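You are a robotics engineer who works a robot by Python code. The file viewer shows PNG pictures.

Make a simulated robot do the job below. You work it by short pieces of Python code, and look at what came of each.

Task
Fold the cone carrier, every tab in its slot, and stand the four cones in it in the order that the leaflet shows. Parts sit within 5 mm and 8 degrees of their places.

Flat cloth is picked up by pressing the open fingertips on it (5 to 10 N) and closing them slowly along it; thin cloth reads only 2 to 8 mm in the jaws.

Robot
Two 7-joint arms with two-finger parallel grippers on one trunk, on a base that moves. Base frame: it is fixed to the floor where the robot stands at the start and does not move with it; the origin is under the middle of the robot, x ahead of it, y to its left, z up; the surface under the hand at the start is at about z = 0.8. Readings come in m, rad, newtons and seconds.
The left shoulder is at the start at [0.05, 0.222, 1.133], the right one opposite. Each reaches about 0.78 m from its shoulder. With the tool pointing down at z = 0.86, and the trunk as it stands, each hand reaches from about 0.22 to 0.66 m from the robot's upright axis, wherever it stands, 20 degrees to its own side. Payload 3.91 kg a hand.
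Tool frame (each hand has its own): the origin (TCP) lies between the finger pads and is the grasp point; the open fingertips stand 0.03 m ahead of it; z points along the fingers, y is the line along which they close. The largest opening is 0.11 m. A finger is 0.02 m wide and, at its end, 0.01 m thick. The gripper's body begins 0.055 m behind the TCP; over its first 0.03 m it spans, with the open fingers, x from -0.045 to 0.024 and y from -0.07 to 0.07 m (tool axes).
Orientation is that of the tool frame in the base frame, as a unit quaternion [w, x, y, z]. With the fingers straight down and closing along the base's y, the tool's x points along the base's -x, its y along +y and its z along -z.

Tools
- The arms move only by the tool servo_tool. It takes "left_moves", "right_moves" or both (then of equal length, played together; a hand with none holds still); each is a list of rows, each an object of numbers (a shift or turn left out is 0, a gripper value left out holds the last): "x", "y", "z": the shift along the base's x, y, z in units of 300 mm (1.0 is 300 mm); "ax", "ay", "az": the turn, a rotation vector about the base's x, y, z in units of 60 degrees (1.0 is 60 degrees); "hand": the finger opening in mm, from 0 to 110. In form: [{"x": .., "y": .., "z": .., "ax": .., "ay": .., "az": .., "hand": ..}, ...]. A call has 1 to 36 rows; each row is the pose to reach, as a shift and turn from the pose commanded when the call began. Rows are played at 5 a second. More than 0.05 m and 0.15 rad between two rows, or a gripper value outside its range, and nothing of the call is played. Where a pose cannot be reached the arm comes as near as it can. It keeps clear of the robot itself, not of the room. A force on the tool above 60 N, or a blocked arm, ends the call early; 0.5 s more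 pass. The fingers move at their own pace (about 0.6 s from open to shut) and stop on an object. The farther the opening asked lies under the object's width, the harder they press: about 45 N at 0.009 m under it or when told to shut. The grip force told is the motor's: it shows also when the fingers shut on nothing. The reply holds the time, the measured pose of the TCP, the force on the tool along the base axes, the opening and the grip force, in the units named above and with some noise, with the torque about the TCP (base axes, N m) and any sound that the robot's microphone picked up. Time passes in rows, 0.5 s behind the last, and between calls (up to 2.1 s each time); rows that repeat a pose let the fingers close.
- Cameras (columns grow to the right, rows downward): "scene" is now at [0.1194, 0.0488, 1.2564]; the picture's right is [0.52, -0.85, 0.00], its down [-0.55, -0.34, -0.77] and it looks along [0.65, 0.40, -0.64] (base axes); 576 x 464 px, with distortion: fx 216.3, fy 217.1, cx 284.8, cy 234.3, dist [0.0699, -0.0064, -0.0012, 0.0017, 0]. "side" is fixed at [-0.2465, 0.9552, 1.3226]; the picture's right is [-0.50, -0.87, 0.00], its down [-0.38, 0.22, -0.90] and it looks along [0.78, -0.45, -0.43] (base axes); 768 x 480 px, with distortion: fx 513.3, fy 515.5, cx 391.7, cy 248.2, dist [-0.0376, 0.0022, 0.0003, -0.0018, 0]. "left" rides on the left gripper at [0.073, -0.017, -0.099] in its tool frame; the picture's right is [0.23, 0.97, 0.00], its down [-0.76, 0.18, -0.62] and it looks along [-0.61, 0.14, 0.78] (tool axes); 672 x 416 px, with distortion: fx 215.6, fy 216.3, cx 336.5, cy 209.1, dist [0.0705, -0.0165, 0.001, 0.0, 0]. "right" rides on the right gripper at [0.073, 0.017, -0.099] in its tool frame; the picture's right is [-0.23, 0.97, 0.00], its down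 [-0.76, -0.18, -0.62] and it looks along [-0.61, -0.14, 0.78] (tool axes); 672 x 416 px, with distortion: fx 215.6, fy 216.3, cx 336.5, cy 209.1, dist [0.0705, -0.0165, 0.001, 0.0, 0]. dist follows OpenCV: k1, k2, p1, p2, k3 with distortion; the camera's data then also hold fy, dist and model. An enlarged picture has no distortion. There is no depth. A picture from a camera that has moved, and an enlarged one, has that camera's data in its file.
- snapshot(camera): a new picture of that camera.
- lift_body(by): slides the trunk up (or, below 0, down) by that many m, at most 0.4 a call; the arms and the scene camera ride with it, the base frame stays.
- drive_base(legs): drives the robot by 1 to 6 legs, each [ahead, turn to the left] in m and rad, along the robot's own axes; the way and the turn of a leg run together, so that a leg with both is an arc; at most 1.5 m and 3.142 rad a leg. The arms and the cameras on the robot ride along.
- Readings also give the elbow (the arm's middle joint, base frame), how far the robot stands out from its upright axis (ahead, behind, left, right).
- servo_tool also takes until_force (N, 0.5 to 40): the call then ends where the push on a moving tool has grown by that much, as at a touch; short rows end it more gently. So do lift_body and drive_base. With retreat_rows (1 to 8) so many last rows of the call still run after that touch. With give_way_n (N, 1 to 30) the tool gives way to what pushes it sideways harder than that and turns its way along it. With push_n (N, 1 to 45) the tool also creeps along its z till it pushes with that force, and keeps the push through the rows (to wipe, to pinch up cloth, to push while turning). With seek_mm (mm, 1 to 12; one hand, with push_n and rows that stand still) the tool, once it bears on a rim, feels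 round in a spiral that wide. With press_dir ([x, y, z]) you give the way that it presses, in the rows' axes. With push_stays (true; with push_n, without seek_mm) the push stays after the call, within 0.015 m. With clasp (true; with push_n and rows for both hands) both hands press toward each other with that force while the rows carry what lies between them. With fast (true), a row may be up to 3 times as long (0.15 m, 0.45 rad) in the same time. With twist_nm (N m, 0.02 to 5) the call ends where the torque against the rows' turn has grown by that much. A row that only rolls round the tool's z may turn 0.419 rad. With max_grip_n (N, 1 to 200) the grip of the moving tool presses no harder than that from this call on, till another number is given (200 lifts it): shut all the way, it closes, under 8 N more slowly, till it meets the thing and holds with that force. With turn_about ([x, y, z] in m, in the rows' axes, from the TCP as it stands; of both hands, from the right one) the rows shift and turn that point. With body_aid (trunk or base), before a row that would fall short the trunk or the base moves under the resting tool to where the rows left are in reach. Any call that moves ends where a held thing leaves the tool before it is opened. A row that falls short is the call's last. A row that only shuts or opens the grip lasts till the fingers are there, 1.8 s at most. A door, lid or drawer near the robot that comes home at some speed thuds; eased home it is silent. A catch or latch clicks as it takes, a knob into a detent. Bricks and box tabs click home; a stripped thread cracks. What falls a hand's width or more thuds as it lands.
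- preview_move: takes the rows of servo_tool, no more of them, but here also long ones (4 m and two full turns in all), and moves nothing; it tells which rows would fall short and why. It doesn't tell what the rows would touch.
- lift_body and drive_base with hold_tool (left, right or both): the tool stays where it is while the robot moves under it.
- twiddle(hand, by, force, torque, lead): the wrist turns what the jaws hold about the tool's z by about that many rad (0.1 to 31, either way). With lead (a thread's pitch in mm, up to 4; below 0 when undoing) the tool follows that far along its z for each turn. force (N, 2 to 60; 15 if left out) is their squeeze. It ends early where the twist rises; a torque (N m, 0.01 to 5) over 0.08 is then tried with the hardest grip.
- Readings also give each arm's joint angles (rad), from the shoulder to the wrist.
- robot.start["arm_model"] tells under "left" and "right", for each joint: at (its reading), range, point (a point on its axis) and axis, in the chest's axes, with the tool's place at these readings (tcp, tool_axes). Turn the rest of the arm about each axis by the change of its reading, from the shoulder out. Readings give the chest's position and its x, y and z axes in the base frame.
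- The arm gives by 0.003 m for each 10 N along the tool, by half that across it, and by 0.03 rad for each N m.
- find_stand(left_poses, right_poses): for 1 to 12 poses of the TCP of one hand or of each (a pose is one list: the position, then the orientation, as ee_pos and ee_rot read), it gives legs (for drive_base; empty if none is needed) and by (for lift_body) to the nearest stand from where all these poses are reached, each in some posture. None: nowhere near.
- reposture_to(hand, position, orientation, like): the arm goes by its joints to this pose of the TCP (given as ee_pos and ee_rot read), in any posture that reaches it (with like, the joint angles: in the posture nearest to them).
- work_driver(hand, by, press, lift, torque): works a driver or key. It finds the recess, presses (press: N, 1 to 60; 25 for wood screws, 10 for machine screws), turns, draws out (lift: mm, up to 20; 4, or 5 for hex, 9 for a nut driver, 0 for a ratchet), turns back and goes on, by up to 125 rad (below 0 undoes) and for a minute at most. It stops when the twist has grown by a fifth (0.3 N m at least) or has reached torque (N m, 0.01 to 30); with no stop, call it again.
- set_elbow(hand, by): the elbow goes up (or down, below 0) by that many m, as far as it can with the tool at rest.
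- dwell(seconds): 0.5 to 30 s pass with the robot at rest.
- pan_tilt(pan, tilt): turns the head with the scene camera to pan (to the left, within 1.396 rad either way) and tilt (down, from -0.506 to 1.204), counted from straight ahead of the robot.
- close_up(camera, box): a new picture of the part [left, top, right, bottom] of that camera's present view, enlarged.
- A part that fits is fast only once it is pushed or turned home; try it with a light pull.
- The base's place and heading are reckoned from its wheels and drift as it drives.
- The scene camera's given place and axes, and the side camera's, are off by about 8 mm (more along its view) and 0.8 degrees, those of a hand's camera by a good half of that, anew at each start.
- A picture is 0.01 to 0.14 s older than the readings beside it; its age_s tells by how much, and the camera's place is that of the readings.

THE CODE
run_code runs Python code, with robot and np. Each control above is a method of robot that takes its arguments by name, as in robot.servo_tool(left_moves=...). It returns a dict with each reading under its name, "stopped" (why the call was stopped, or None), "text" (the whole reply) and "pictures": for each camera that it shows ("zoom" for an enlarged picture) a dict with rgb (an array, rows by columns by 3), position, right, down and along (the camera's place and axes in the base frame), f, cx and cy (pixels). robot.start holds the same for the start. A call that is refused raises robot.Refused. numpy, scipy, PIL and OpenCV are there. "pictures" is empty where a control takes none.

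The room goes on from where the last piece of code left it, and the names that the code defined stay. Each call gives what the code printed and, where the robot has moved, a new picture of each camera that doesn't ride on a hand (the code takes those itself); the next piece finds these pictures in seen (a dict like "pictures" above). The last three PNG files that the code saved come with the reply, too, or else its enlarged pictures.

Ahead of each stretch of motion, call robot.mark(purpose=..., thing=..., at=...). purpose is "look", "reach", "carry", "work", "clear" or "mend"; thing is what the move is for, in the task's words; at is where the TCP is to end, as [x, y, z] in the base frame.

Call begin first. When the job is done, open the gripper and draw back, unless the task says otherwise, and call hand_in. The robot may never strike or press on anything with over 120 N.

Request:
begin()

```text
The code runs in /workdir/runs/start0.
t: 0.0
left_ee_pos: [0.2737, 0.3771, 1.1053]
left_ee_rot: [0.001, 0.0, 1.0, 0.002]
left_contact_force: [-0.4, -1.0, -0.1]
left_moment: [-0.02, -0.01, 0.03]
left_finger_gap: 0.1103
left_gripper_force: 0.1
left_joint angles: [0.454, 2.044, -0.101, 2.138, 2.138, -1.649, 0.457]
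left_elbow: [0.0086, 0.4892, 1.2622]
right_ee_pos: [0.3957, 0.0793, 1.1189]
right_ee_rot: [0.0, 0.002, 1.0, 0.0]
right_contact_force: [-0.2, 0.5, 0.2]
right_moment: [0.02, 0.01, 0.05]
right_finger_gap: 0.1098
right_gripper_force: 0.0
right_joint angles: [1.824, -0.054, -1.285, 1.299, -1.389, 1.895, -1.721]
right_elbow: [0.331, -0.1844, 1.2145]
trunk travel left (down, up): [-0.375, 0.107]
robot x, y, heading: [-0.0006, 0.0019, -0.0]
stands out: [0.441, 0.293, 0.561, 0.293]
chest position: [0.0005, -0.0003, 1.1322]
chest axes: [[1.0, 0.0, 0.0], [0.0, 1.0, 0.0], [0.0, 0.0, 1.0]]
head pan, tilt: [0.552, 0.695]
at 0 s; pictures: scene, side
```

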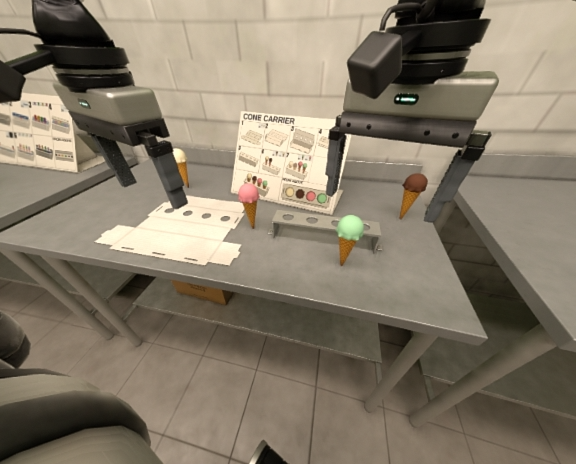

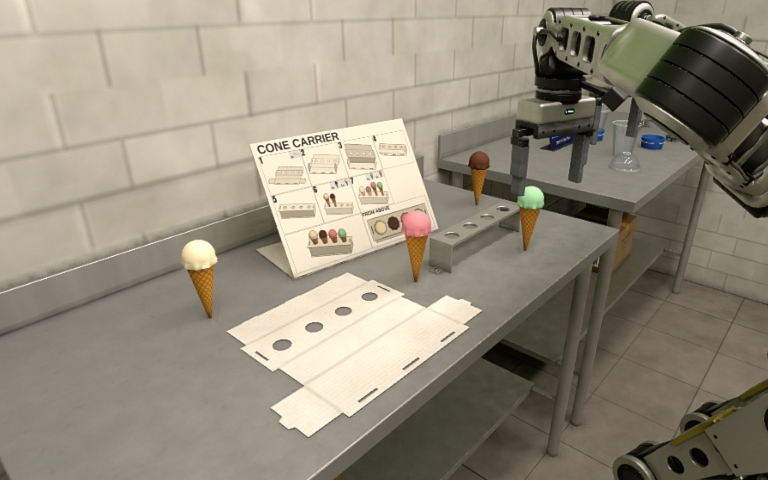

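```python
from PIL import Image
print(robot.start.keys())
print(robot.start['text'])
def save(p,name):
    Image.fromarray(p['rgb']).save(name)
r=robot.close_up(camera='side',box=[240,110,450,290]); print(r.keys(), r['pictures'].keys()); z1=r['pictures']['zoom']; save(z1,'z1.png')
print({k:v for k,v in z1.items() if k!='rgb'}, z1['rgb'].shape)
r=robot.close_up(camera='scene',box=[225,105,355,220]); z2=r['pictures']['zoom']; save(z2,'z2.png')
r=robot.close_up(camera='side',box=[215,260,495,445]); z3=r['pictures']['zoom']; save(z3,'z3.png')
```

```text
dict_keys(['stopped', 'text', 't', 'left_ee_pos', 'left_ee_rot', 'left_contact_force', 'left_moment', 'left_finger_gap', 'left_gripper_force', 'left_joint angles', 'left_elbow', 'right_ee_pos', 'right_ee_rot', 'right_contact_force', 'right_moment', 'right_finger_gap', 'right_gripper_force', 'right_joint angles', 'right_elbow', 'trunk travel left (down, up)', 'robot x, y, heading', 'stands out', 'chest position', 'chest axes', 'head pan, tilt', 'pictures', 'arm_model'])
t: 0.0
left_ee_pos: [0.2737, 0.3771, 1.1053]
left_ee_rot: [0.001, 0.0, 1.0, 0.002]
left_contact_force: [-0.4, -1.0, -0.1]
left_moment: [-0.02, -0.01, 0.03]
left_finger_gap: 0.1103
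left_gripper_force: 0.1
left_joint angles: [0.454, 2.044, -0.101, 2.138, 2.138, -1.649, 0.457]
left_elbow: [0.0086, 0.4892, 1.2622]
right_ee_pos: [0.3957, 0.0793, 1.1189]
right_ee_rot: [0.0, 0.002, 1.0, 0.0]
right_contact_force: [-0.2, 0.5, 0.2]
right_moment: [0.02, 0.01, 0.05]
right_finger_gap: 0.1098
right_gripper_force: 0.0
right_joint angles: [1.824, -0.054, -1.285, 1.299, -1.389, 1.895, -1.721]
right_elbow: [0.331, -0.1844, 1.2145]
trunk travel left (down, up): [-0.375, 0.107]
robot x, y, heading: [-0.0006, 0.0019, -0.0]
stands out: [0.441, 0.293, 0.561, 0.293]
chest position: [0.0005, -0.0003, 1.1322]
chest axes: [[1.0, 0.0, 0.0], [0.0, 1.0, 0.0], [0.0, 0.0, 1.0]]
head pan, tilt: [0.552, 0.695]
dict_keys(['stopped', 'text', '2.67 times; it has an f, cx and cy of its own', 'pictures']) dict_keys(['zoom'])
{'position': array([-0.2465,  0.9552,  1.3226]), 'right': array([-0.5014, -0.8652,  0.    ]), 'down': array([-0.3751,  0.2174, -0.9011]), 'along': array([ 0.7797, -0.4518, -0.4336]), 'f': 1369.0, 'cx': 508.9, 'cy': 368.8, 'age_s': 0.037} (480, 768, 3)
at 0 s; pictures: z1.png, z2.png, z3.png
```

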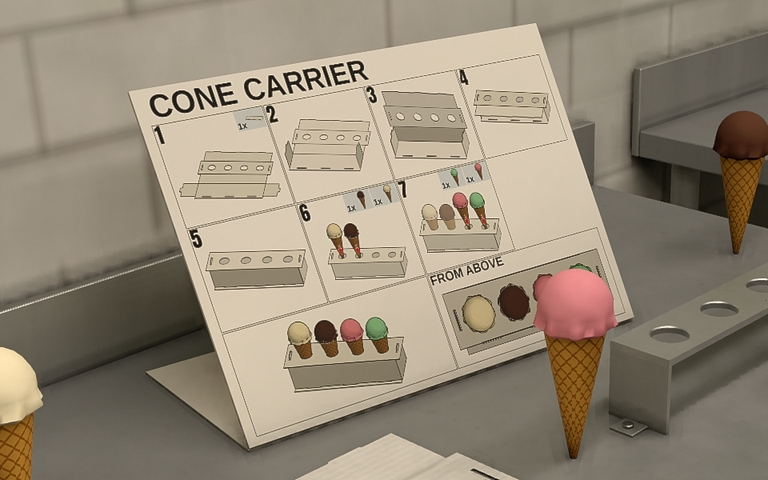

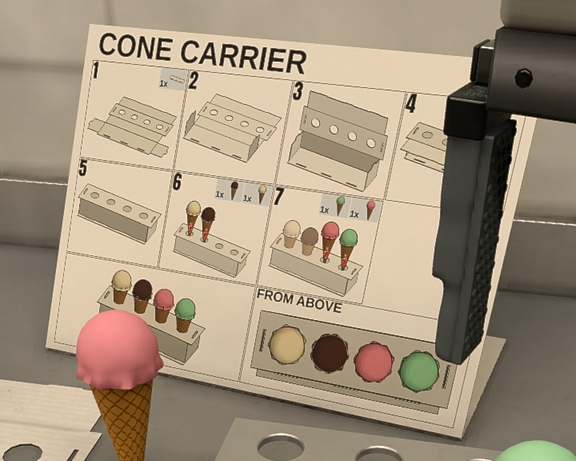

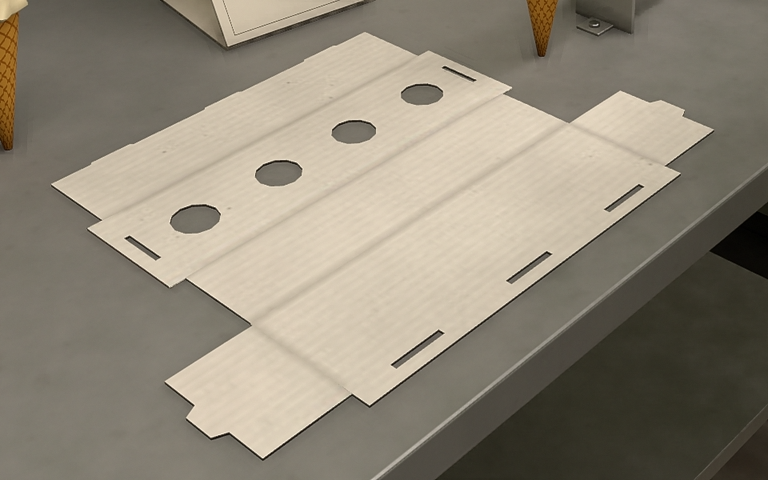

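```python
r=robot.close_up(camera='side',box=[255,135,345,195]); save(r['pictures']['zoom'],'z1.png')
r=robot.close_up(camera='side',box=[325,125,415,185]); save(r['pictures']['zoom'],'z2.png')
r=robot.close_up(camera='side',box=[265,185,385,275]); save(r['pictures']['zoom'],'z3.png')
```

```text
at 0 s; pictures: z1.png, z2.png, z3.png
```

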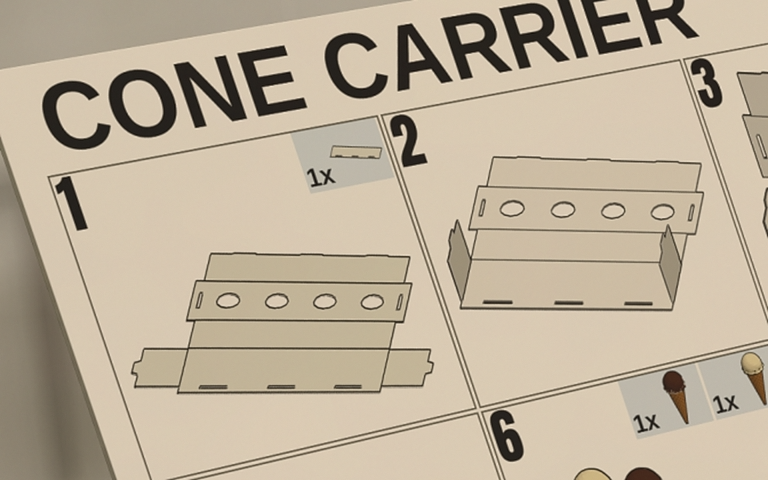

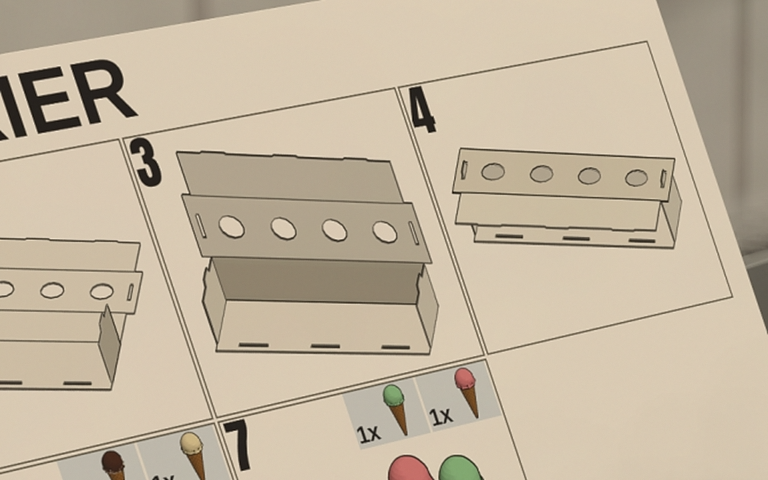

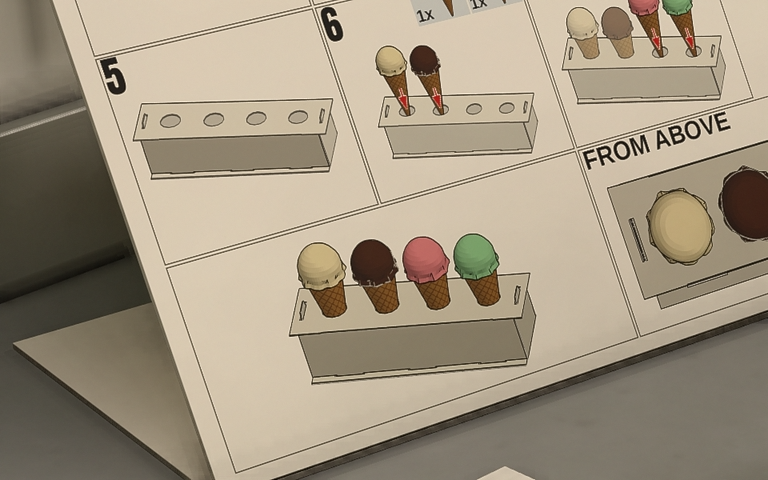

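```python
r=robot.close_up(camera='scene',box=[235,115,295,175]); save(r['pictures']['zoom'],'z1.png')
r=robot.close_up(camera='scene',box=[280,120,340,180]); save(r['pictures']['zoom'],'z2.png')
r=robot.close_up(camera='scene',box=[85,150,265,295]); save(r['pictures']['zoom'],'z3.png')
```

```text
at 0 s; pictures: z1.png, z2.png, z3.png
```

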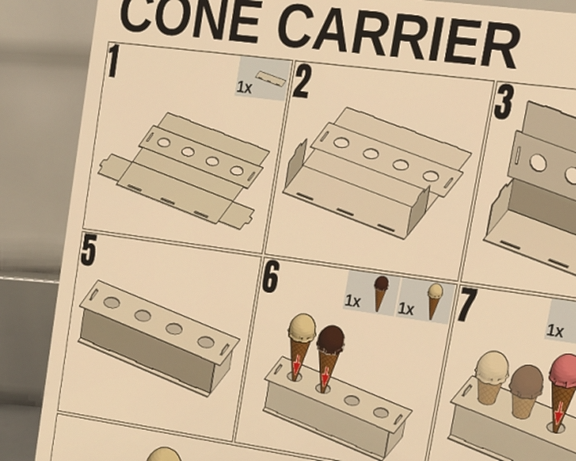

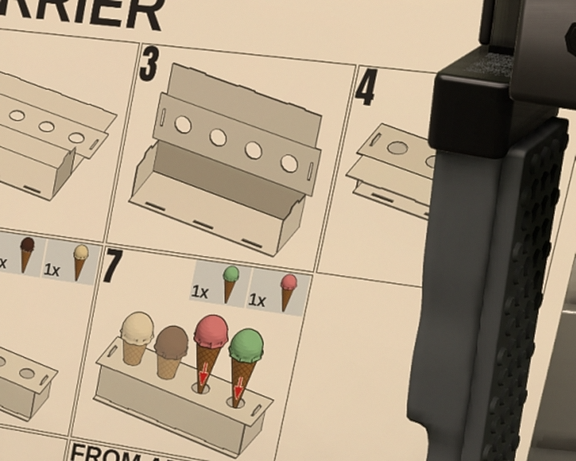

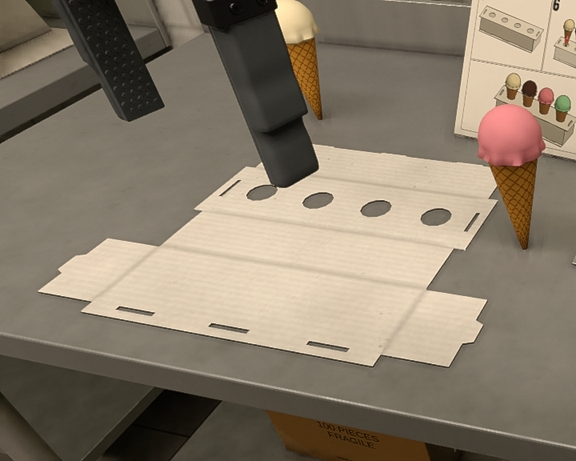

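```python
pl=robot.snapshot(camera='left')['pictures']['left']; save(pl,'l.png')
pr=robot.snapshot(camera='right')['pictures']['right']; save(pr,'r.png')
for p in (pl,pr,robot.start['pictures']['scene'],robot.start['pictures']['side']): print({k:v for k,v in p.items() if k!='rgb'})
print(robot.start['arm_model'])
```

```text
{'position': array([0.2007, 0.3599, 1.2035]), 'right': array([-2.260e-01,  9.741e-01,  6.000e-04]), 'down': array([0.7619, 0.1764, 0.6231]), 'along': array([ 0.6069,  0.1412, -0.7821]), 'f': 215.6, 'cx': 336.5, 'cy': 209.1, 'fy': 216.3, 'dist': array([ 0.0705, -0.0165,  0.001 ,  0.    ,  0.    ]), 'model': 'radial', 'age_s': 0.037}
{'position': array([0.3229, 0.0971, 1.2172]), 'right': array([0.2285, 0.9735, 0.001 ]), 'down': array([ 0.762 , -0.1794,  0.6223]), 'along': array([ 0.606 , -0.1414, -0.7828]), 'f': 215.6, 'cx': 336.5, 'cy': 209.1, 'fy': 216.3, 'dist': array([ 0.0705, -0.0165,  0.001 ,  0.    ,  0.    ]), 'model': 'radial', 'age_s': 0.041}
{'position': array([0.1194, 0.0488, 1.2564]), 'right': array([ 0.5238, -0.8518,  0.    ]), 'down': array([-0.5454, -0.3354, -0.7681]), 'along': array([ 0.6543,  0.4024, -0.6403]), 'f': 216.3, 'cx': 284.8, 'cy': 234.3, 'fy': 217.1, 'dist': array([ 0.0699, -0.0064, -0.0012,  0.0017,  0.    ]), 'model': 'radial', 'age_s': 0.021}
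{'position': array([-0.2465,  0.9552,  1.3226]), 'right': array([-0.5014, -0.8652,  0.    ]), 'down': array([-0.3751,  0.2174, -0.9011]), 'along': array([ 0.7797, -0.4518, -0.4336]), 'f': 513.3, 'cx': 391.7, 'cy': 248.2, 'fy': 515.5, 'dist': array([-0.0376,  0.0022,  0.0003, -0.0018,  0.    ]), 'model': 'radial', 'age_s': 0.037}
{'left': {'at': [0.45379, 2.04361, -0.10071, 2.13873, 2.13733, -1.65021, 0.45745], 'range': [[-1.15192, 2.96706], [-0.40143, 2.56563], [-2.56563, 2.56563], [0.03491, 2.51327], [-2.86234, 2.86234], [-2.00713, 2.00713], [-3.00197, 3.00197]], 'point': [[0.05, 0.1578, 0.0], [0.05, 0.2222, 0.0], [0.0322, 0.3017, 0.0365], [0.0093, 0.4881, 0.1289], [0.0984, 0.463, 0.147], [0.2735, 0.3768, 0.1626], [0.2736, 0.3769, 0.1076]], 'axis': [[0.0, -1.0, 0.0], [0.8988, 0.0, 0.4384], [0.1996, -0.8903, -0.4093], [0.2979, 0.453, -0.8402], [-0.8943, 0.4403, -0.0797], [-0.4416, -0.8972, -0.0016], [-0.001, -0.0012, 1.0]], 'slides': [False, False, False, False, False, False, False], 'tcp': [0.2737, 0.377, -0.0274], 'tool_axes': [[-1.0, -0.0001, -0.001], [-0.0001, 1.0, 0.0012], [0.001, 0.0012, -1.0]]}, 'right': {'at': [1.82422, -0.05445, -1.28404, 1.29818, -1.38981, 1.89473, -1.72159], 'range': [[-1.15192, 2.96706], [-0.40143, 2.56563], [-2.56563, 2.56563], [0.03491, 2.51327], [-2.86234, 2.86234], [-2.00713, 2.00713], [-3.00197, 3.00197]], 'point': [[0.05, -0.1578, 0.0], [0.05, -0.2222, 0.0], [0.1363, -0.2174, 0.0224], [0.3352, -0.1869, 0.0797], [0.3677, -0.1046, 0.1125], [0.3958, 0.0789, 0.1749], [0.3958, 0.0789, 0.1199]], 'axis': [[0.0, -1.0, 0.0], [0.2507, 0.0, -0.9681], [0.9666, 0.0545, 0.2503], [-0.2256, -0.2824, 0.9324], [0.1433, 0.937, 0.3185], [-0.9885, 0.1512, -0.0003], [0.0003, 0.0001, -1.0]], 'slides': [False, False, False, False, False, False, False], 'tcp':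 [0.3958, 0.0789, -0.0151], 'tool_axes': [[-1.0, 0.001, -0.0003], [0.001, 1.0, 0.0001], [0.0003, 0.0001, -1.0]]}}
at 0 s; pictures: l.png, r.png
```

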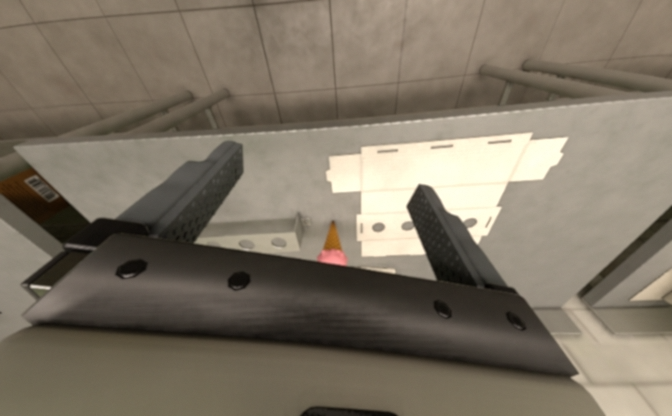

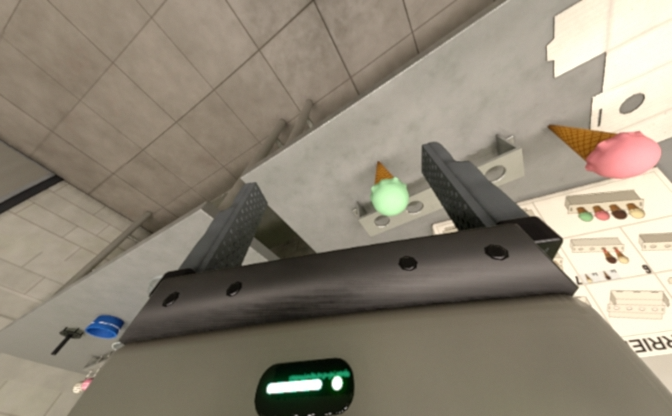

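```python
import cv2, scipy
from scipy.spatial.transform import Rotation as Rot
from PIL import ImageDraw
def K(p):
    return np.array([[p['f'],0,p['cx']],[0,p.get('fy',p['f']),p['cy']],[0,0,1.]])
def Rm(p): return np.array([p['right'],p['down'],p['along']]).T
def ray(p,u,v):
    d=p.get('dist',None)
    if d is None: x=np.array([(u-p['cx'])/p['f'],(v-p['cy'])/p.get('fy',p['f'])])
    else: x=cv2.undistortPointsIter(np.array([[[u,v]]],float),K(p),np.array(d,float),None,None,(cv2.TERM_CRITERIA_COUNT|cv2.TERM_CRITERIA_EPS,100,1e-9))[0,0]
    w=Rm(p)@np.array([x[0],x[1],1.]); return np.array(p['position'],float), w/np.linalg.norm(w)
def onz(p,u,v,z):
    o,w=ray(p,u,v); return o+w*(z-o[2])/w[2]
def proj(p,P):
    P=np.atleast_2d(np.array(P,float)); c=(P-p['position'])@Rm(p)
    d=p.get('dist',None)
    d=np.zeros(5) if d is None else np.array(d,float)
    uv,_=cv2.projectPoints(c,np.zeros(3),np.zeros(3),K(p),d); return uv[:,0,:]
def tri(obs):
    A=np.zeros((3,3));b=np.zeros(3)
    rs=[ray(*o) for o in obs]
    for o,w in rs:
        M=np.eye(3)-np.outer(w,w);A+=M;b+=M@o
    P=np.linalg.solve(A,b)
    return P,[round(float(np.linalg.norm(np.cross(P-o,w))),4) for o,w in rs]
def zoom(cam,box,name=None):
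    p=robot.close_up(camera=cam,box=[int(b) for b in box])['pictures']['zoom']
    if name: save(p,name)
    return p
np.set_printoptions(precision=4,suppress=True,linewidth=160)
zs=zoom('side',[215,260,495,445]); zc=zoom('scene',[85,150,265,295])
zl=zoom('left',[315,110,585,277],'zl.png')
def ortho(p,x0,x1,y0,y1,z,res=0.0005):
    xs=np.arange(x1,x0,-res); ys=np.arange(y1,y0,-res)
    X,Y=np.meshgrid(xs,ys,indexing='ij')
    P=np.stack([X.ravel(),Y.ravel(),np.full(X.size,z)],1)
    uv=proj(p,P).astype(np.float32)
    return cv2.remap(p['rgb'],uv[:,0].reshape(X.shape),uv[:,1].reshape(X.shape),cv2.INTER_CUBIC)
Image.fromarray(ortho(zs,0.2,0.65,0.3,0.85,0.8,0.0006)).save('o1.png')
Image.fromarray(ortho(zc,0.2,0.65,0.3,0.85,0.8,0.0006)).save('o2.png')
for nm,a,b in [('baseFL',(370,406),(81,311)),('baseFR',(681,173),(376,366)),('deckL1',(171,288),(194,210)),('deckR1',(512,88),(465,249))]:
    print(nm,tri([(zs,*a),(zc,*b)]))
```

```text
baseFL (array([0.2539, 0.7353, 0.8031]), [0.0032, 0.0032])
baseFR (array([0.3517, 0.4494, 0.7984]), [0.0044, 0.0044])
deckL1 (array([0.4071, 0.796 , 0.8021]), [0.0053, 0.0053])
deckR1 (array([0.5123, 0.4901, 0.7997]), [0.0074, 0.0074])
at 0 s; pictures: zl.png, o1.png, o2.png
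```

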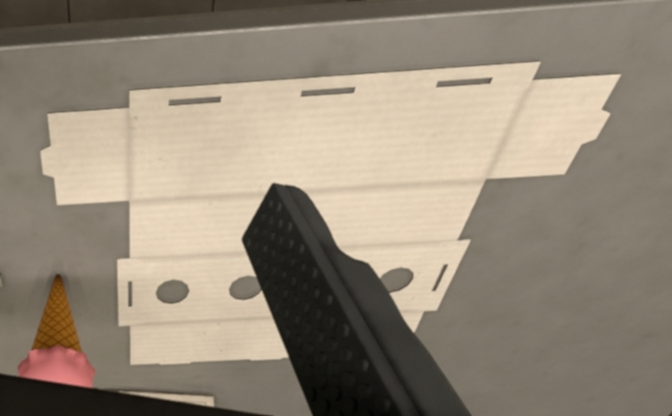

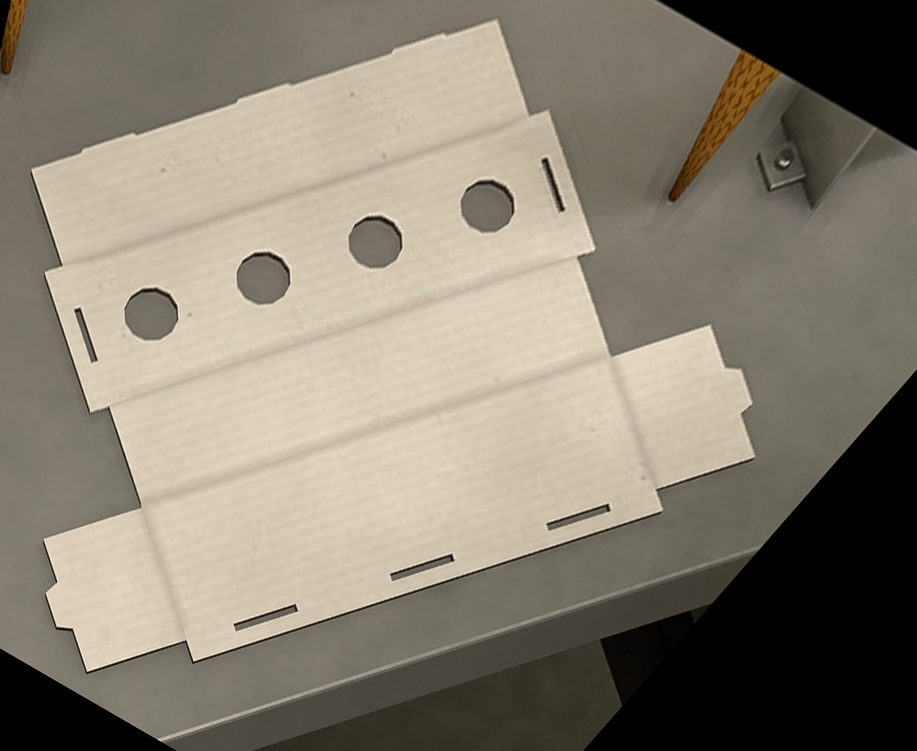

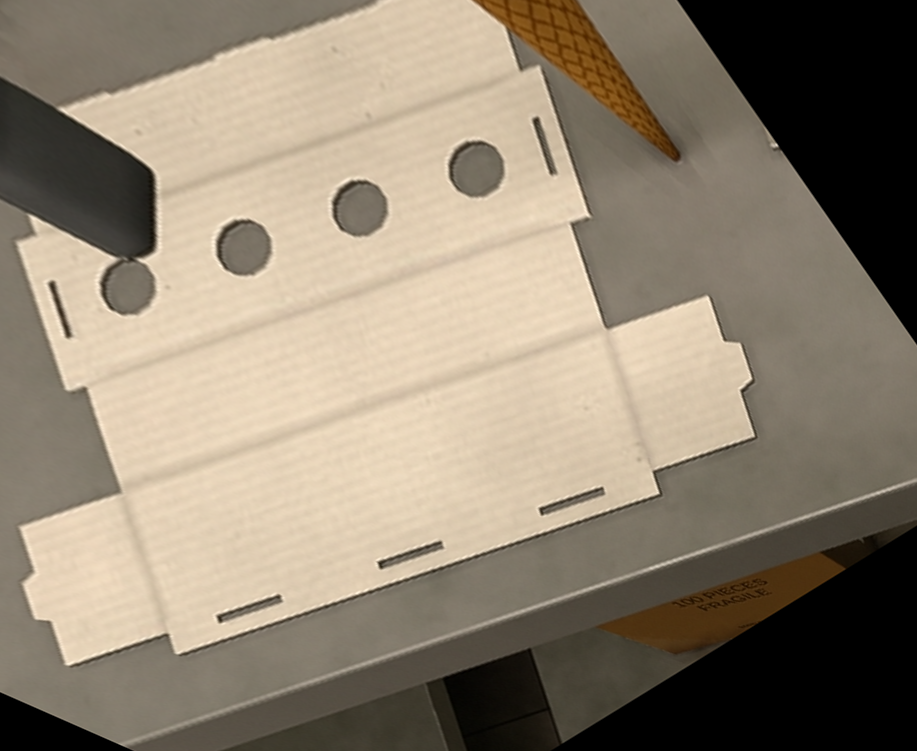

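```python
a=zoom('side',[262,375,382,450],'z1.png')
b=zoom('side',[395,255,515,330],'z2.png')
c=zoom('side',[180,295,320,383],'z3.png')
```

```text
at 0 s; pictures: z1.png, z2.png, z3.png
```

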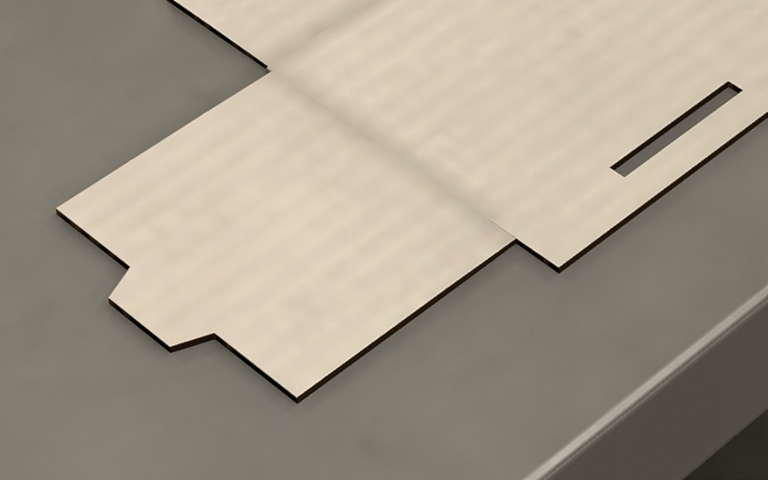

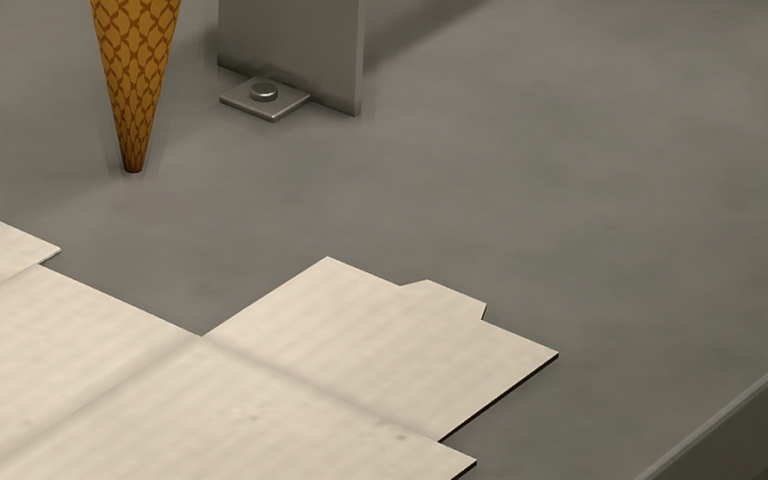

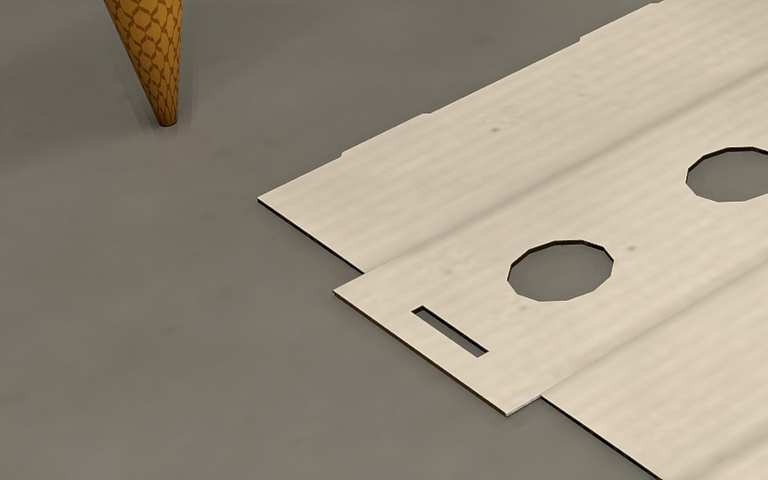

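```python
c1=zoom('side',[125,230,275,325],'z1.png')
c2=zoom('side',[380,140,610,290],'z2.png')
c3=zoom('scene',[225,160,445,280],'z3.png')
```

```text
at 0 s; pictures: z1.png, z2.png, z3.png
```

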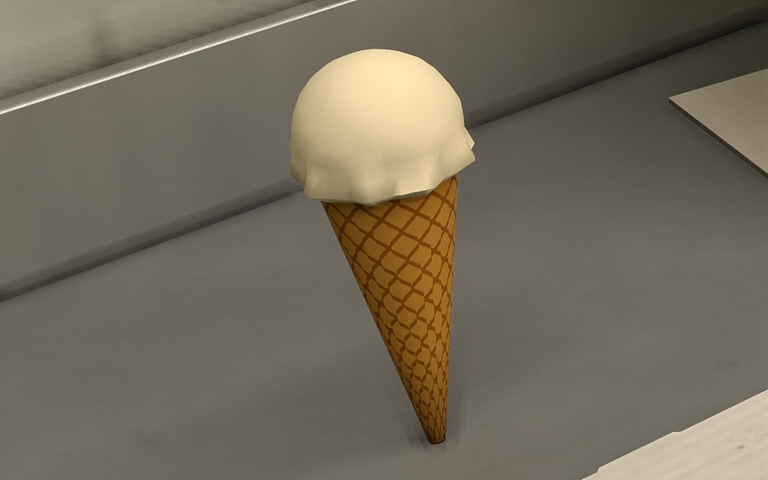

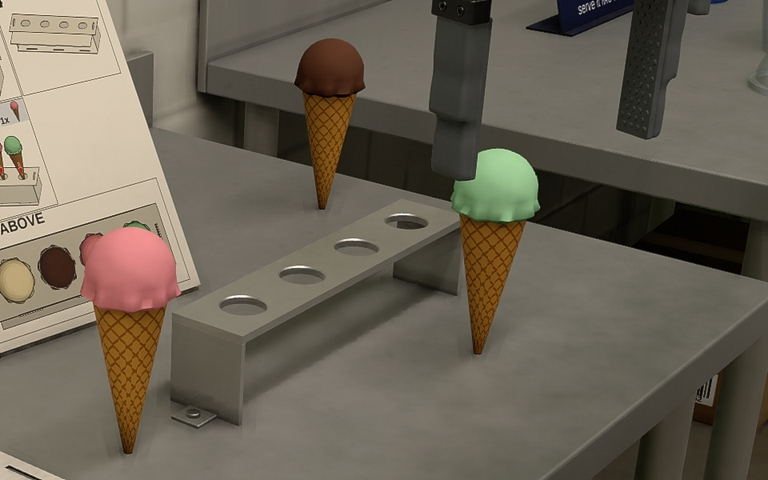

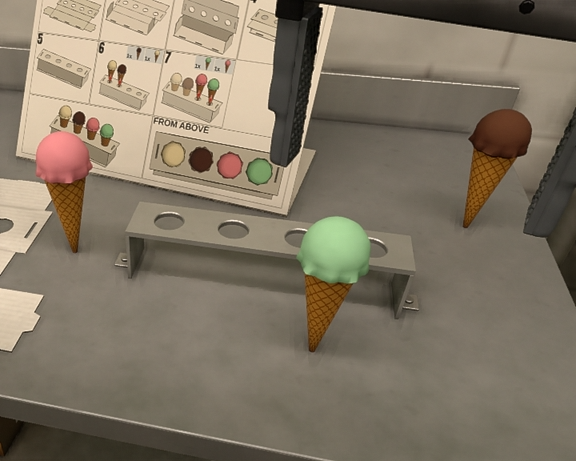

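```python
from scipy.optimize import least_squares
from scipy.ndimage import map_coordinates, gaussian_filter
M0=dict(L=.1475,D=.098,Hf=.062,f0=.001,f1=.085,tf=.008,tw0=.014,tw1=.0105,Hb=.062,Wd=.088,Ld=.159,Hw=.060,Lw=.1475,hs=.070,hr=.016,hv=.106,
        su=.1475,sw=.0025,sl=.0165,sv=.106,bv=.088,bw=.0025,bl=.0195,bs=.0983,ft=.002,fc=.043)
def edges(m):
    g=type('o',(),m); E=[]
    def e(a,b,sg=1): E.append((np.array(a,float),np.array(b,float)))
    # card lies to the left of a->b
    h2=g.Hb; h3=g.Hb+g.Wd; h4=h3+g.Hw
    R=[(0,-g.D),(g.L,-g.D),(g.L,-g.f1),(g.L+g.Hf,-g.f1),(g.L+g.Hf,-g.fc-g.tw0),(g.L+g.Hf+g.tf,-g.fc-g.tw1),(g.L+g.Hf+g.tf,-g.fc+g.tw1),(g.L+g.Hf,-g.fc+g.tw0),(g.L+g.Hf,-g.f0),(g.L,-g.f0),(g.L,h2),(g.Ld,h2),(g.Ld,h3),(g.Lw,h3),(g.Lw,h4),(g.bs+.018,h4)]
    segs=list(zip(R[:-1],R[1:]))+[((g.bs+.014,h4+g.ft),(g.bs-.014,h4+g.ft)),((g.bs-.02,h4),(.02,h4)),((.014,h4+g.ft),(0,h4+g.ft))]
    def rect(cu,cv,a,b): 
        P=[(cu-a,cv-b),(cu-a,cv+b),(cu+a,cv+b),(cu+a,cv-b),(cu-a,cv-b)]; return list(zip(P[:-1],P[1:]))
    segs+=rect(g.su,g.sv,g.sw,g.sl)+rect(g.bs,-g.bv,g.bl,g.bw)
    for c in (.5,1.5):
        P=[(c*g.hs+g.hr*np.cos(-t),g.hv+g.hr*np.sin(-t)) for t in np.arange(13)*np.pi/6]; segs+=list(zip(P[:-1],P[1:]))
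    for a,b in segs:
        e(a,b); e((-b[0],b[1]),(-a[0],a[1]))
    for a,b in rect(0,-g.bv,g.bl,g.bw): e(a,b)
    return E
def frame(x,y,th,z):
    U=np.array([np.sin(th),-np.cos(th),0]);V=np.array([np.cos(th),np.sin(th),0]); return np.array([x,y,z]),U,V
def adj(p,d):
    q=dict(p); R=Rm(p)@Rot.from_rotvec(d[3:6]).as_matrix(); q['position']=np.array(p['position'])+Rm(p)@d[:3]
    q['right'],q['down'],q['along']=R.T; return q
E0=edges(M0)
SAMP=[(i,t) for i,(a,b) in enumerate(E0) for t in (np.arange(max(1,int(np.linalg.norm(b-a)/.006)))+.5)/max(1,int(np.linalg.norm(b-a)/.006))]
def samples(m,fr):
    E=edges(m);O,U,V=fr
    A=np.array([E[i][0]+t*(E[i][1]-E[i][0]) for i,t in SAMP]); T=np.array([E[i][1]-E[i][0] for i,t in SAMP]); T/=np.linalg.norm(T,axis=1)[:,None]
    N=np.stack([T[:,1],-T[:,0]],1)
    return O+A[:,:1]*U+A[:,1:]*V, T[:,:1]*U+T[:,1:]*V, N[:,:1]*U+N[:,1:]*V
def findedges(p,P,T,N,rng,thr=12):
    g=gaussian_filter(p['rgb'].astype(float).mean(2),0.7)
    a=proj(p,P);t=proj(p,P+T*.001)-a;t/=np.linalg.norm(t,axis=1)[:,None];n=np.stack([t[:,1],-t[:,0]],1)
    o=proj(p,P+N*.001)-a; sc=(o*n).sum(1); n*=np.sign(sc)[:,None]; sc=abs(sc)
    out=[]
    for i in range(len(P)):
        r=max(2.5,rng*1000*sc[i]); s=np.arange(-r,r+.01,.25); q=a[i]+s[:,None]*n[i]
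        if q.min()<3 or q[:,0].max()>g.shape[1]-4 or q[:,1].max()>g.shape[0]-4: continue
        v=map_coordinates(g,[q[:,1],q[:,0]],order=1); d=-(v[4:]-v[:-4]); k=d.argmax()
        if d[k]<thr or k==0 or k==len(d)-1: continue
        out.append((i,a[i]+s[k+2]*n[i],n[i],sc[i]))
    return out
def overlay(p,segs,name,col=(255,0,0)):
    im=Image.fromarray(p['rgb']).convert('RGB');dr=ImageDraw.Draw(im)
    for a,b in segs:
        q=proj(p,np.linspace(a,b,8)); dr.line([tuple(x) for x in q],fill=col,width=1)
    im.save(name)
def segs3(m,fr):
    O,U,V=fr; return [(O+a[0]*U+a[1]*V,O+b[0]*U+b[1]*V) for a,b in edges(m)]
sideZ=[zoom('side',b) for b in ([220,300,370,394],[260,350,410,444],[340,280,490,374],[280,265,430,359])]
sceneZ=[zoom('scene',b) for b in ([90,195,180,267],[165,195,255,267])]
leftZ=[zoom('left',b) for b in ([320,125,460,260],[440,125,580,260])]
# first guesses from corner clicks
def initpose(p,a,b,z):
    A=onz(p,*a,z);B=onz(p,*b,z);U=(B-A)/np.linalg.norm(B-A);th=np.arctan2(U[0],-U[1]);V=np.array([np.cos(th),np.sin(th),0]);O=(A+B)/2+.098*V
    print(O,np.degrees(th),np.linalg.norm(B-A)); return [O[0],O[1],th]
i_side=initpose(zs,(370,405),(681,173),.8015); i_scene=initpose(zc,(81,311),(376,366),.8015); i_left=initpose(zl,(541,62),(130,90),.8015)
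keys=list(M0)
x=np.r_[i_side,np.zeros(3),[M0[k] for k in keys]]
for it,rng in enumerate([.005,.004,.002,.0015,.001]):
    m=dict(zip(keys,x[6:])); fr=frame(*x[:3],.8015); P,T,N=samples(m,fr)
    obs=[findedges(adj(p,np.r_[0,0,0,x[3:6]]),P,T,N,rng) for p in sideZ]
    def res(x):
        m=dict(zip(keys,x[6:])); P,_,_=samples(m,frame(*x[:3],.8015)); r=[]
        for p,ob in zip(sideZ,obs):
            idx=[o[0] for o in ob]; uv=proj(adj(p,np.r_[0,0,0,x[3:6]]),P[idx]); r.append(((uv-np.array([o[1] for o in ob]))*np.array([o[2] for o in ob])).sum(1))
        return np.r_[np.concatenate(r),x[3:6]/.008,(x[6:]-[M0[k] for k in keys])/.005]
    s=least_squares(res,x,loss='soft_l1',f_scale=.7,x_scale=1e-3);x=s.x
    print(it,[len(o) for o in obs],np.median(abs(s.fun)))
m_side=dict(zip(keys,x[6:])); x_side=x.copy()
print(x[:6]); print({k:round(v*1000,1) for k,v in m_side.items()})
overlay(adj(zs,np.r_[0,0,0,x[3:6]]),segs3(m_side,frame(*x[:3],.8015)),'ov.png')
```

```text
[0.3902 0.624  0.8015] 17.797140794134954 0.29456954017946396
[0.3991 0.6268 0.8015] 18.49023478052054 0.3072053977251936
[0.401  0.6196 0.8015] 17.123951561185873 0.30489959796514166
0 [105, 98, 142, 110] 0.13621512237185196
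1 [104, 99, 144, 115] 0.12457719552711348
2 [105, 99, 144, 115] 0.1287394678387312
3 [105, 99, 145, 115] 0.1244206529598614
4 [105, 99, 145, 115] 0.12364652382746809
[ 0.4036  0.6225  0.3091  0.0082 -0.0025  0.0085]
{'L': np.float64(148.9), 'D': np.float64(100.8), 'Hf': np.float64(63.1), 'f0': np.float64(1.6), 'f1': np.float64(86.9), 'tf': np.float64(8.9), 'tw0': np.float64(14.6), 'tw1': np.float64(11.1), 'Hb': np.float64(63.3), 'Wd': np.float64(91.3), 'Ld': np.float64(160.8), 'Hw': np.float64(62.9), 'Lw': np.float64(148.9), 'hs': np.float64(71.4), 'hr': np.float64(16.7), 'hv': np.float64(109.6), 'su': np.float64(148.8), 'sw': np.float64(2.1), 'sl': np.float64(17.2), 'sv': np.float64(109.8), 'bv': np.float64(88.8), 'bw': np.float64(2.4), 'bl': np.float64(19.8), 'bs': np.float64(99.2), 'ft': np.float64(2.0), 'fc': np.float64(44.2)}
at 0 s; pictures: ov.png
```

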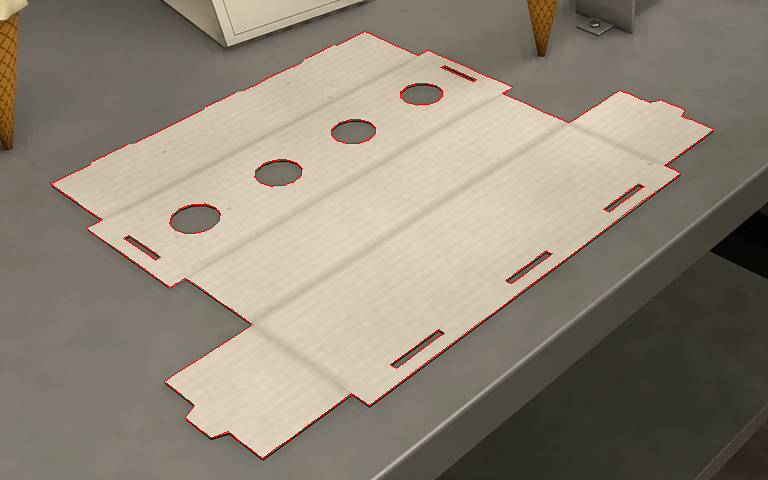

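```python
def quatR(q): return Rot.from_quat([q[1],q[2],q[3],q[0]]).as_matrix()
def fingersegs(st,h):
    p=np.array(st[h+'_ee_pos']);R=quatR(st[h+'_ee_rot']);g=st[h+'_finger_gap']/2;S=[]
    for s in (1,-1):
        c=[np.array([a,s*(g+b),.03]) for a,b in [(-.01,0),(.01,0),(.01,.01),(-.01,.01)]]
        for i in range(4): S.append((p+R@c[i],p+R@c[(i+1)%4]))
        for i in range(2): S.append((p+R@c[i],p+R@(c[i]-[0,0,.06])))
    return S
st=robot.start
fs=fingersegs(st,'left')+fingersegs(st,'right')
f1=zoom('side',[490,115,618,205]); overlay(f1,fs,'z1.png')
f2=zoom('scene',[100,130,200,215]); overlay(f2,fs,'z2.png')
f3=zoom('scene',[305,120,485,235]); overlay(f3,fs,'z3.png')
```

```text
at 0 s; pictures: z1.png, z2.png, z3.png
```

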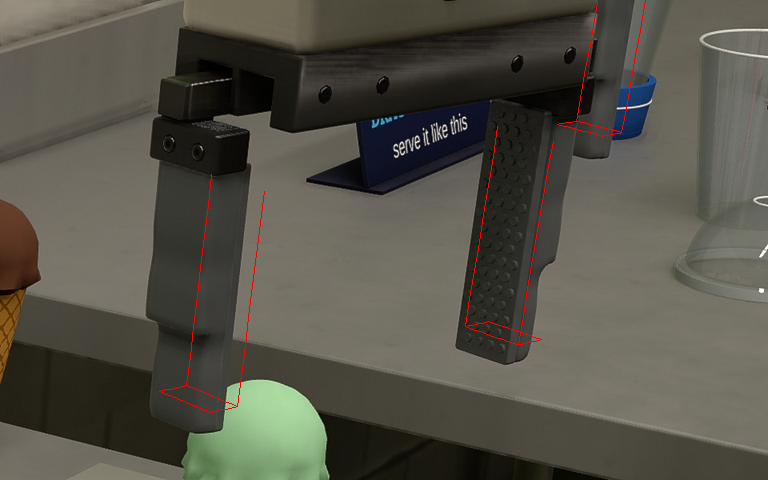

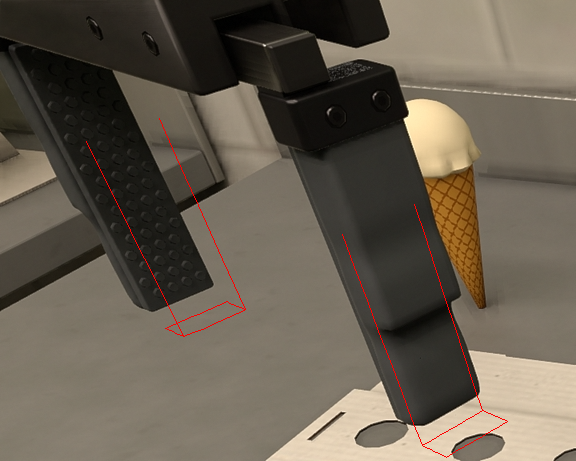

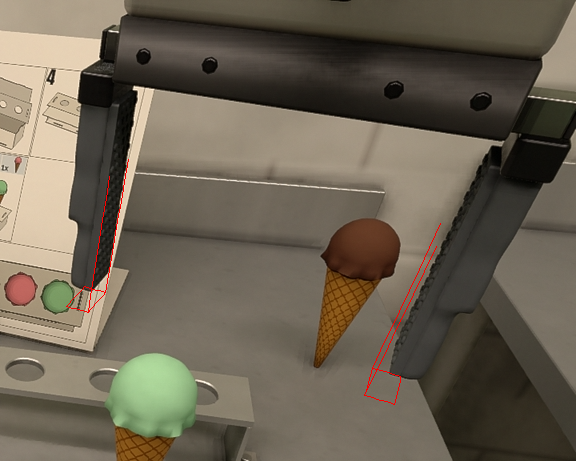

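```python
f4=zoom('left',[170,120,500,290]); overlay(f4,fs,'z1.png')
f5=zoom('right',[190,120,520,290]); overlay(f5,fs,'z2.png')
f6=zoom('side',[480,0,768,180],'z3.png')
```

```text
at 0 s; pictures: z1.png, z2.png, z3.png
```

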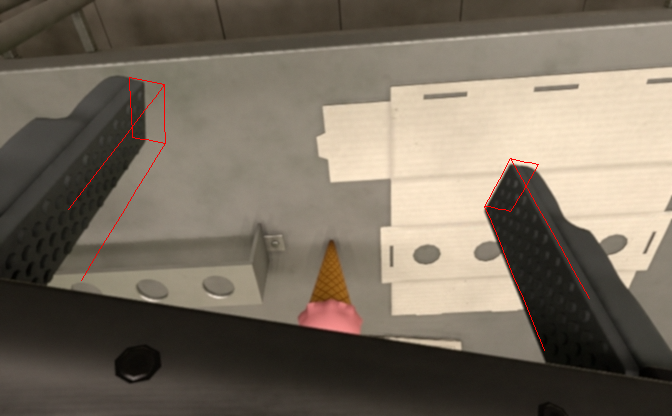

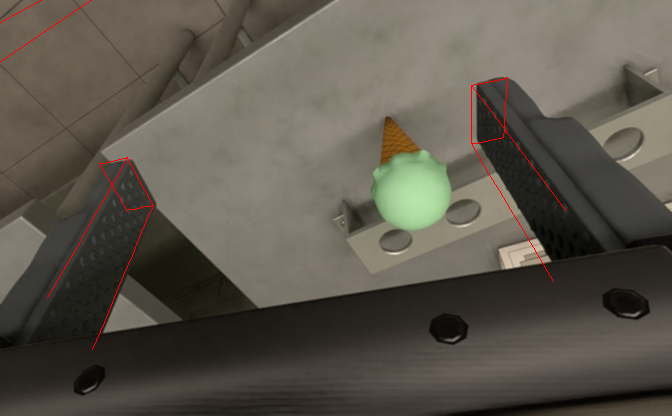

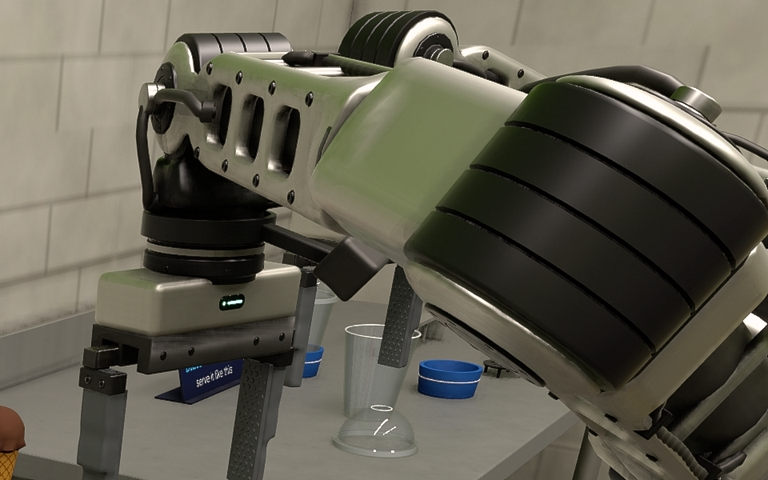

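```python
def fc(st,h,sx,sy):
    return np.array(st[h+'_ee_pos'])+quatR(st[h+'_ee_rot'])@np.array([sx*.01,sy*st[h+'_finger_gap']/2,.03])
known=[('side',f1,fc(st,'left',1,1),(223,429)),('side',f1,fc(st,'left',-1,-1),(456,348)),('side',f1,fc(st,'left',1,-1),(506,364)),('side',f1,fc(st,'right',1,1),(610,156)),
('scene',f2,fc(st,'left',-1,1),(213,286)),('scene',f2,fc(st,'left',1,1),(151,311)),('scene',f2,fc(st,'left',1,-1),(399,421)),('scene',f3,fc(st,'right',1,1),(91,290)),('scene',f3,fc(st,'right',1,-1),(391,374)),
('left',f4,fc(st,'left',1,-1),(145,81)),('left',f4,fc(st,'left',-1,-1),(146,140)),('left',f4,fc(st,'left',1,1),(513,165)),('left',f4,fc(st,'left',-1,1),(486,208)),
('right',f5,fc(st,'right',1,-1),(130,160)),('right',f5,fc(st,'right',-1,-1),(154,205)),('right',f5,fc(st,'right',1,1),(476,85)),('right',f5,fc(st,'right',-1,1),(477,141))]
for c,p,P,uv in known: print(c,proj(p,P)[0].round(0),uv)
rz=zoom('right',[520,0,672,190],'z1.png')
sv=zoom('scene',[160,140,215,195],'z2.png')
```

```text
side [238. 406.] (223, 429)
side [465. 327.] (456, 348)
side [518. 345.] (506, 364)
side [622. 133.] (610, 156)
scene [246. 310.] (213, 286)
scene [184. 337.] (151, 311)
scene [422. 446.] (399, 421)
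scene [ 88. 313.] (91, 290)
scene [365. 395.] (391, 374)
left [165.  85.] (145, 81)
left [165. 144.] (146, 140)
left [511. 159.] (513, 165)
left [485. 206.] (486, 208)
right [127. 158.] (130, 160)
right [153. 205.] (154, 205)
right [472.  85.] (476, 85)
right [471. 144.] (477, 141)
at 0 s; pictures: z1.png, z2.png
```

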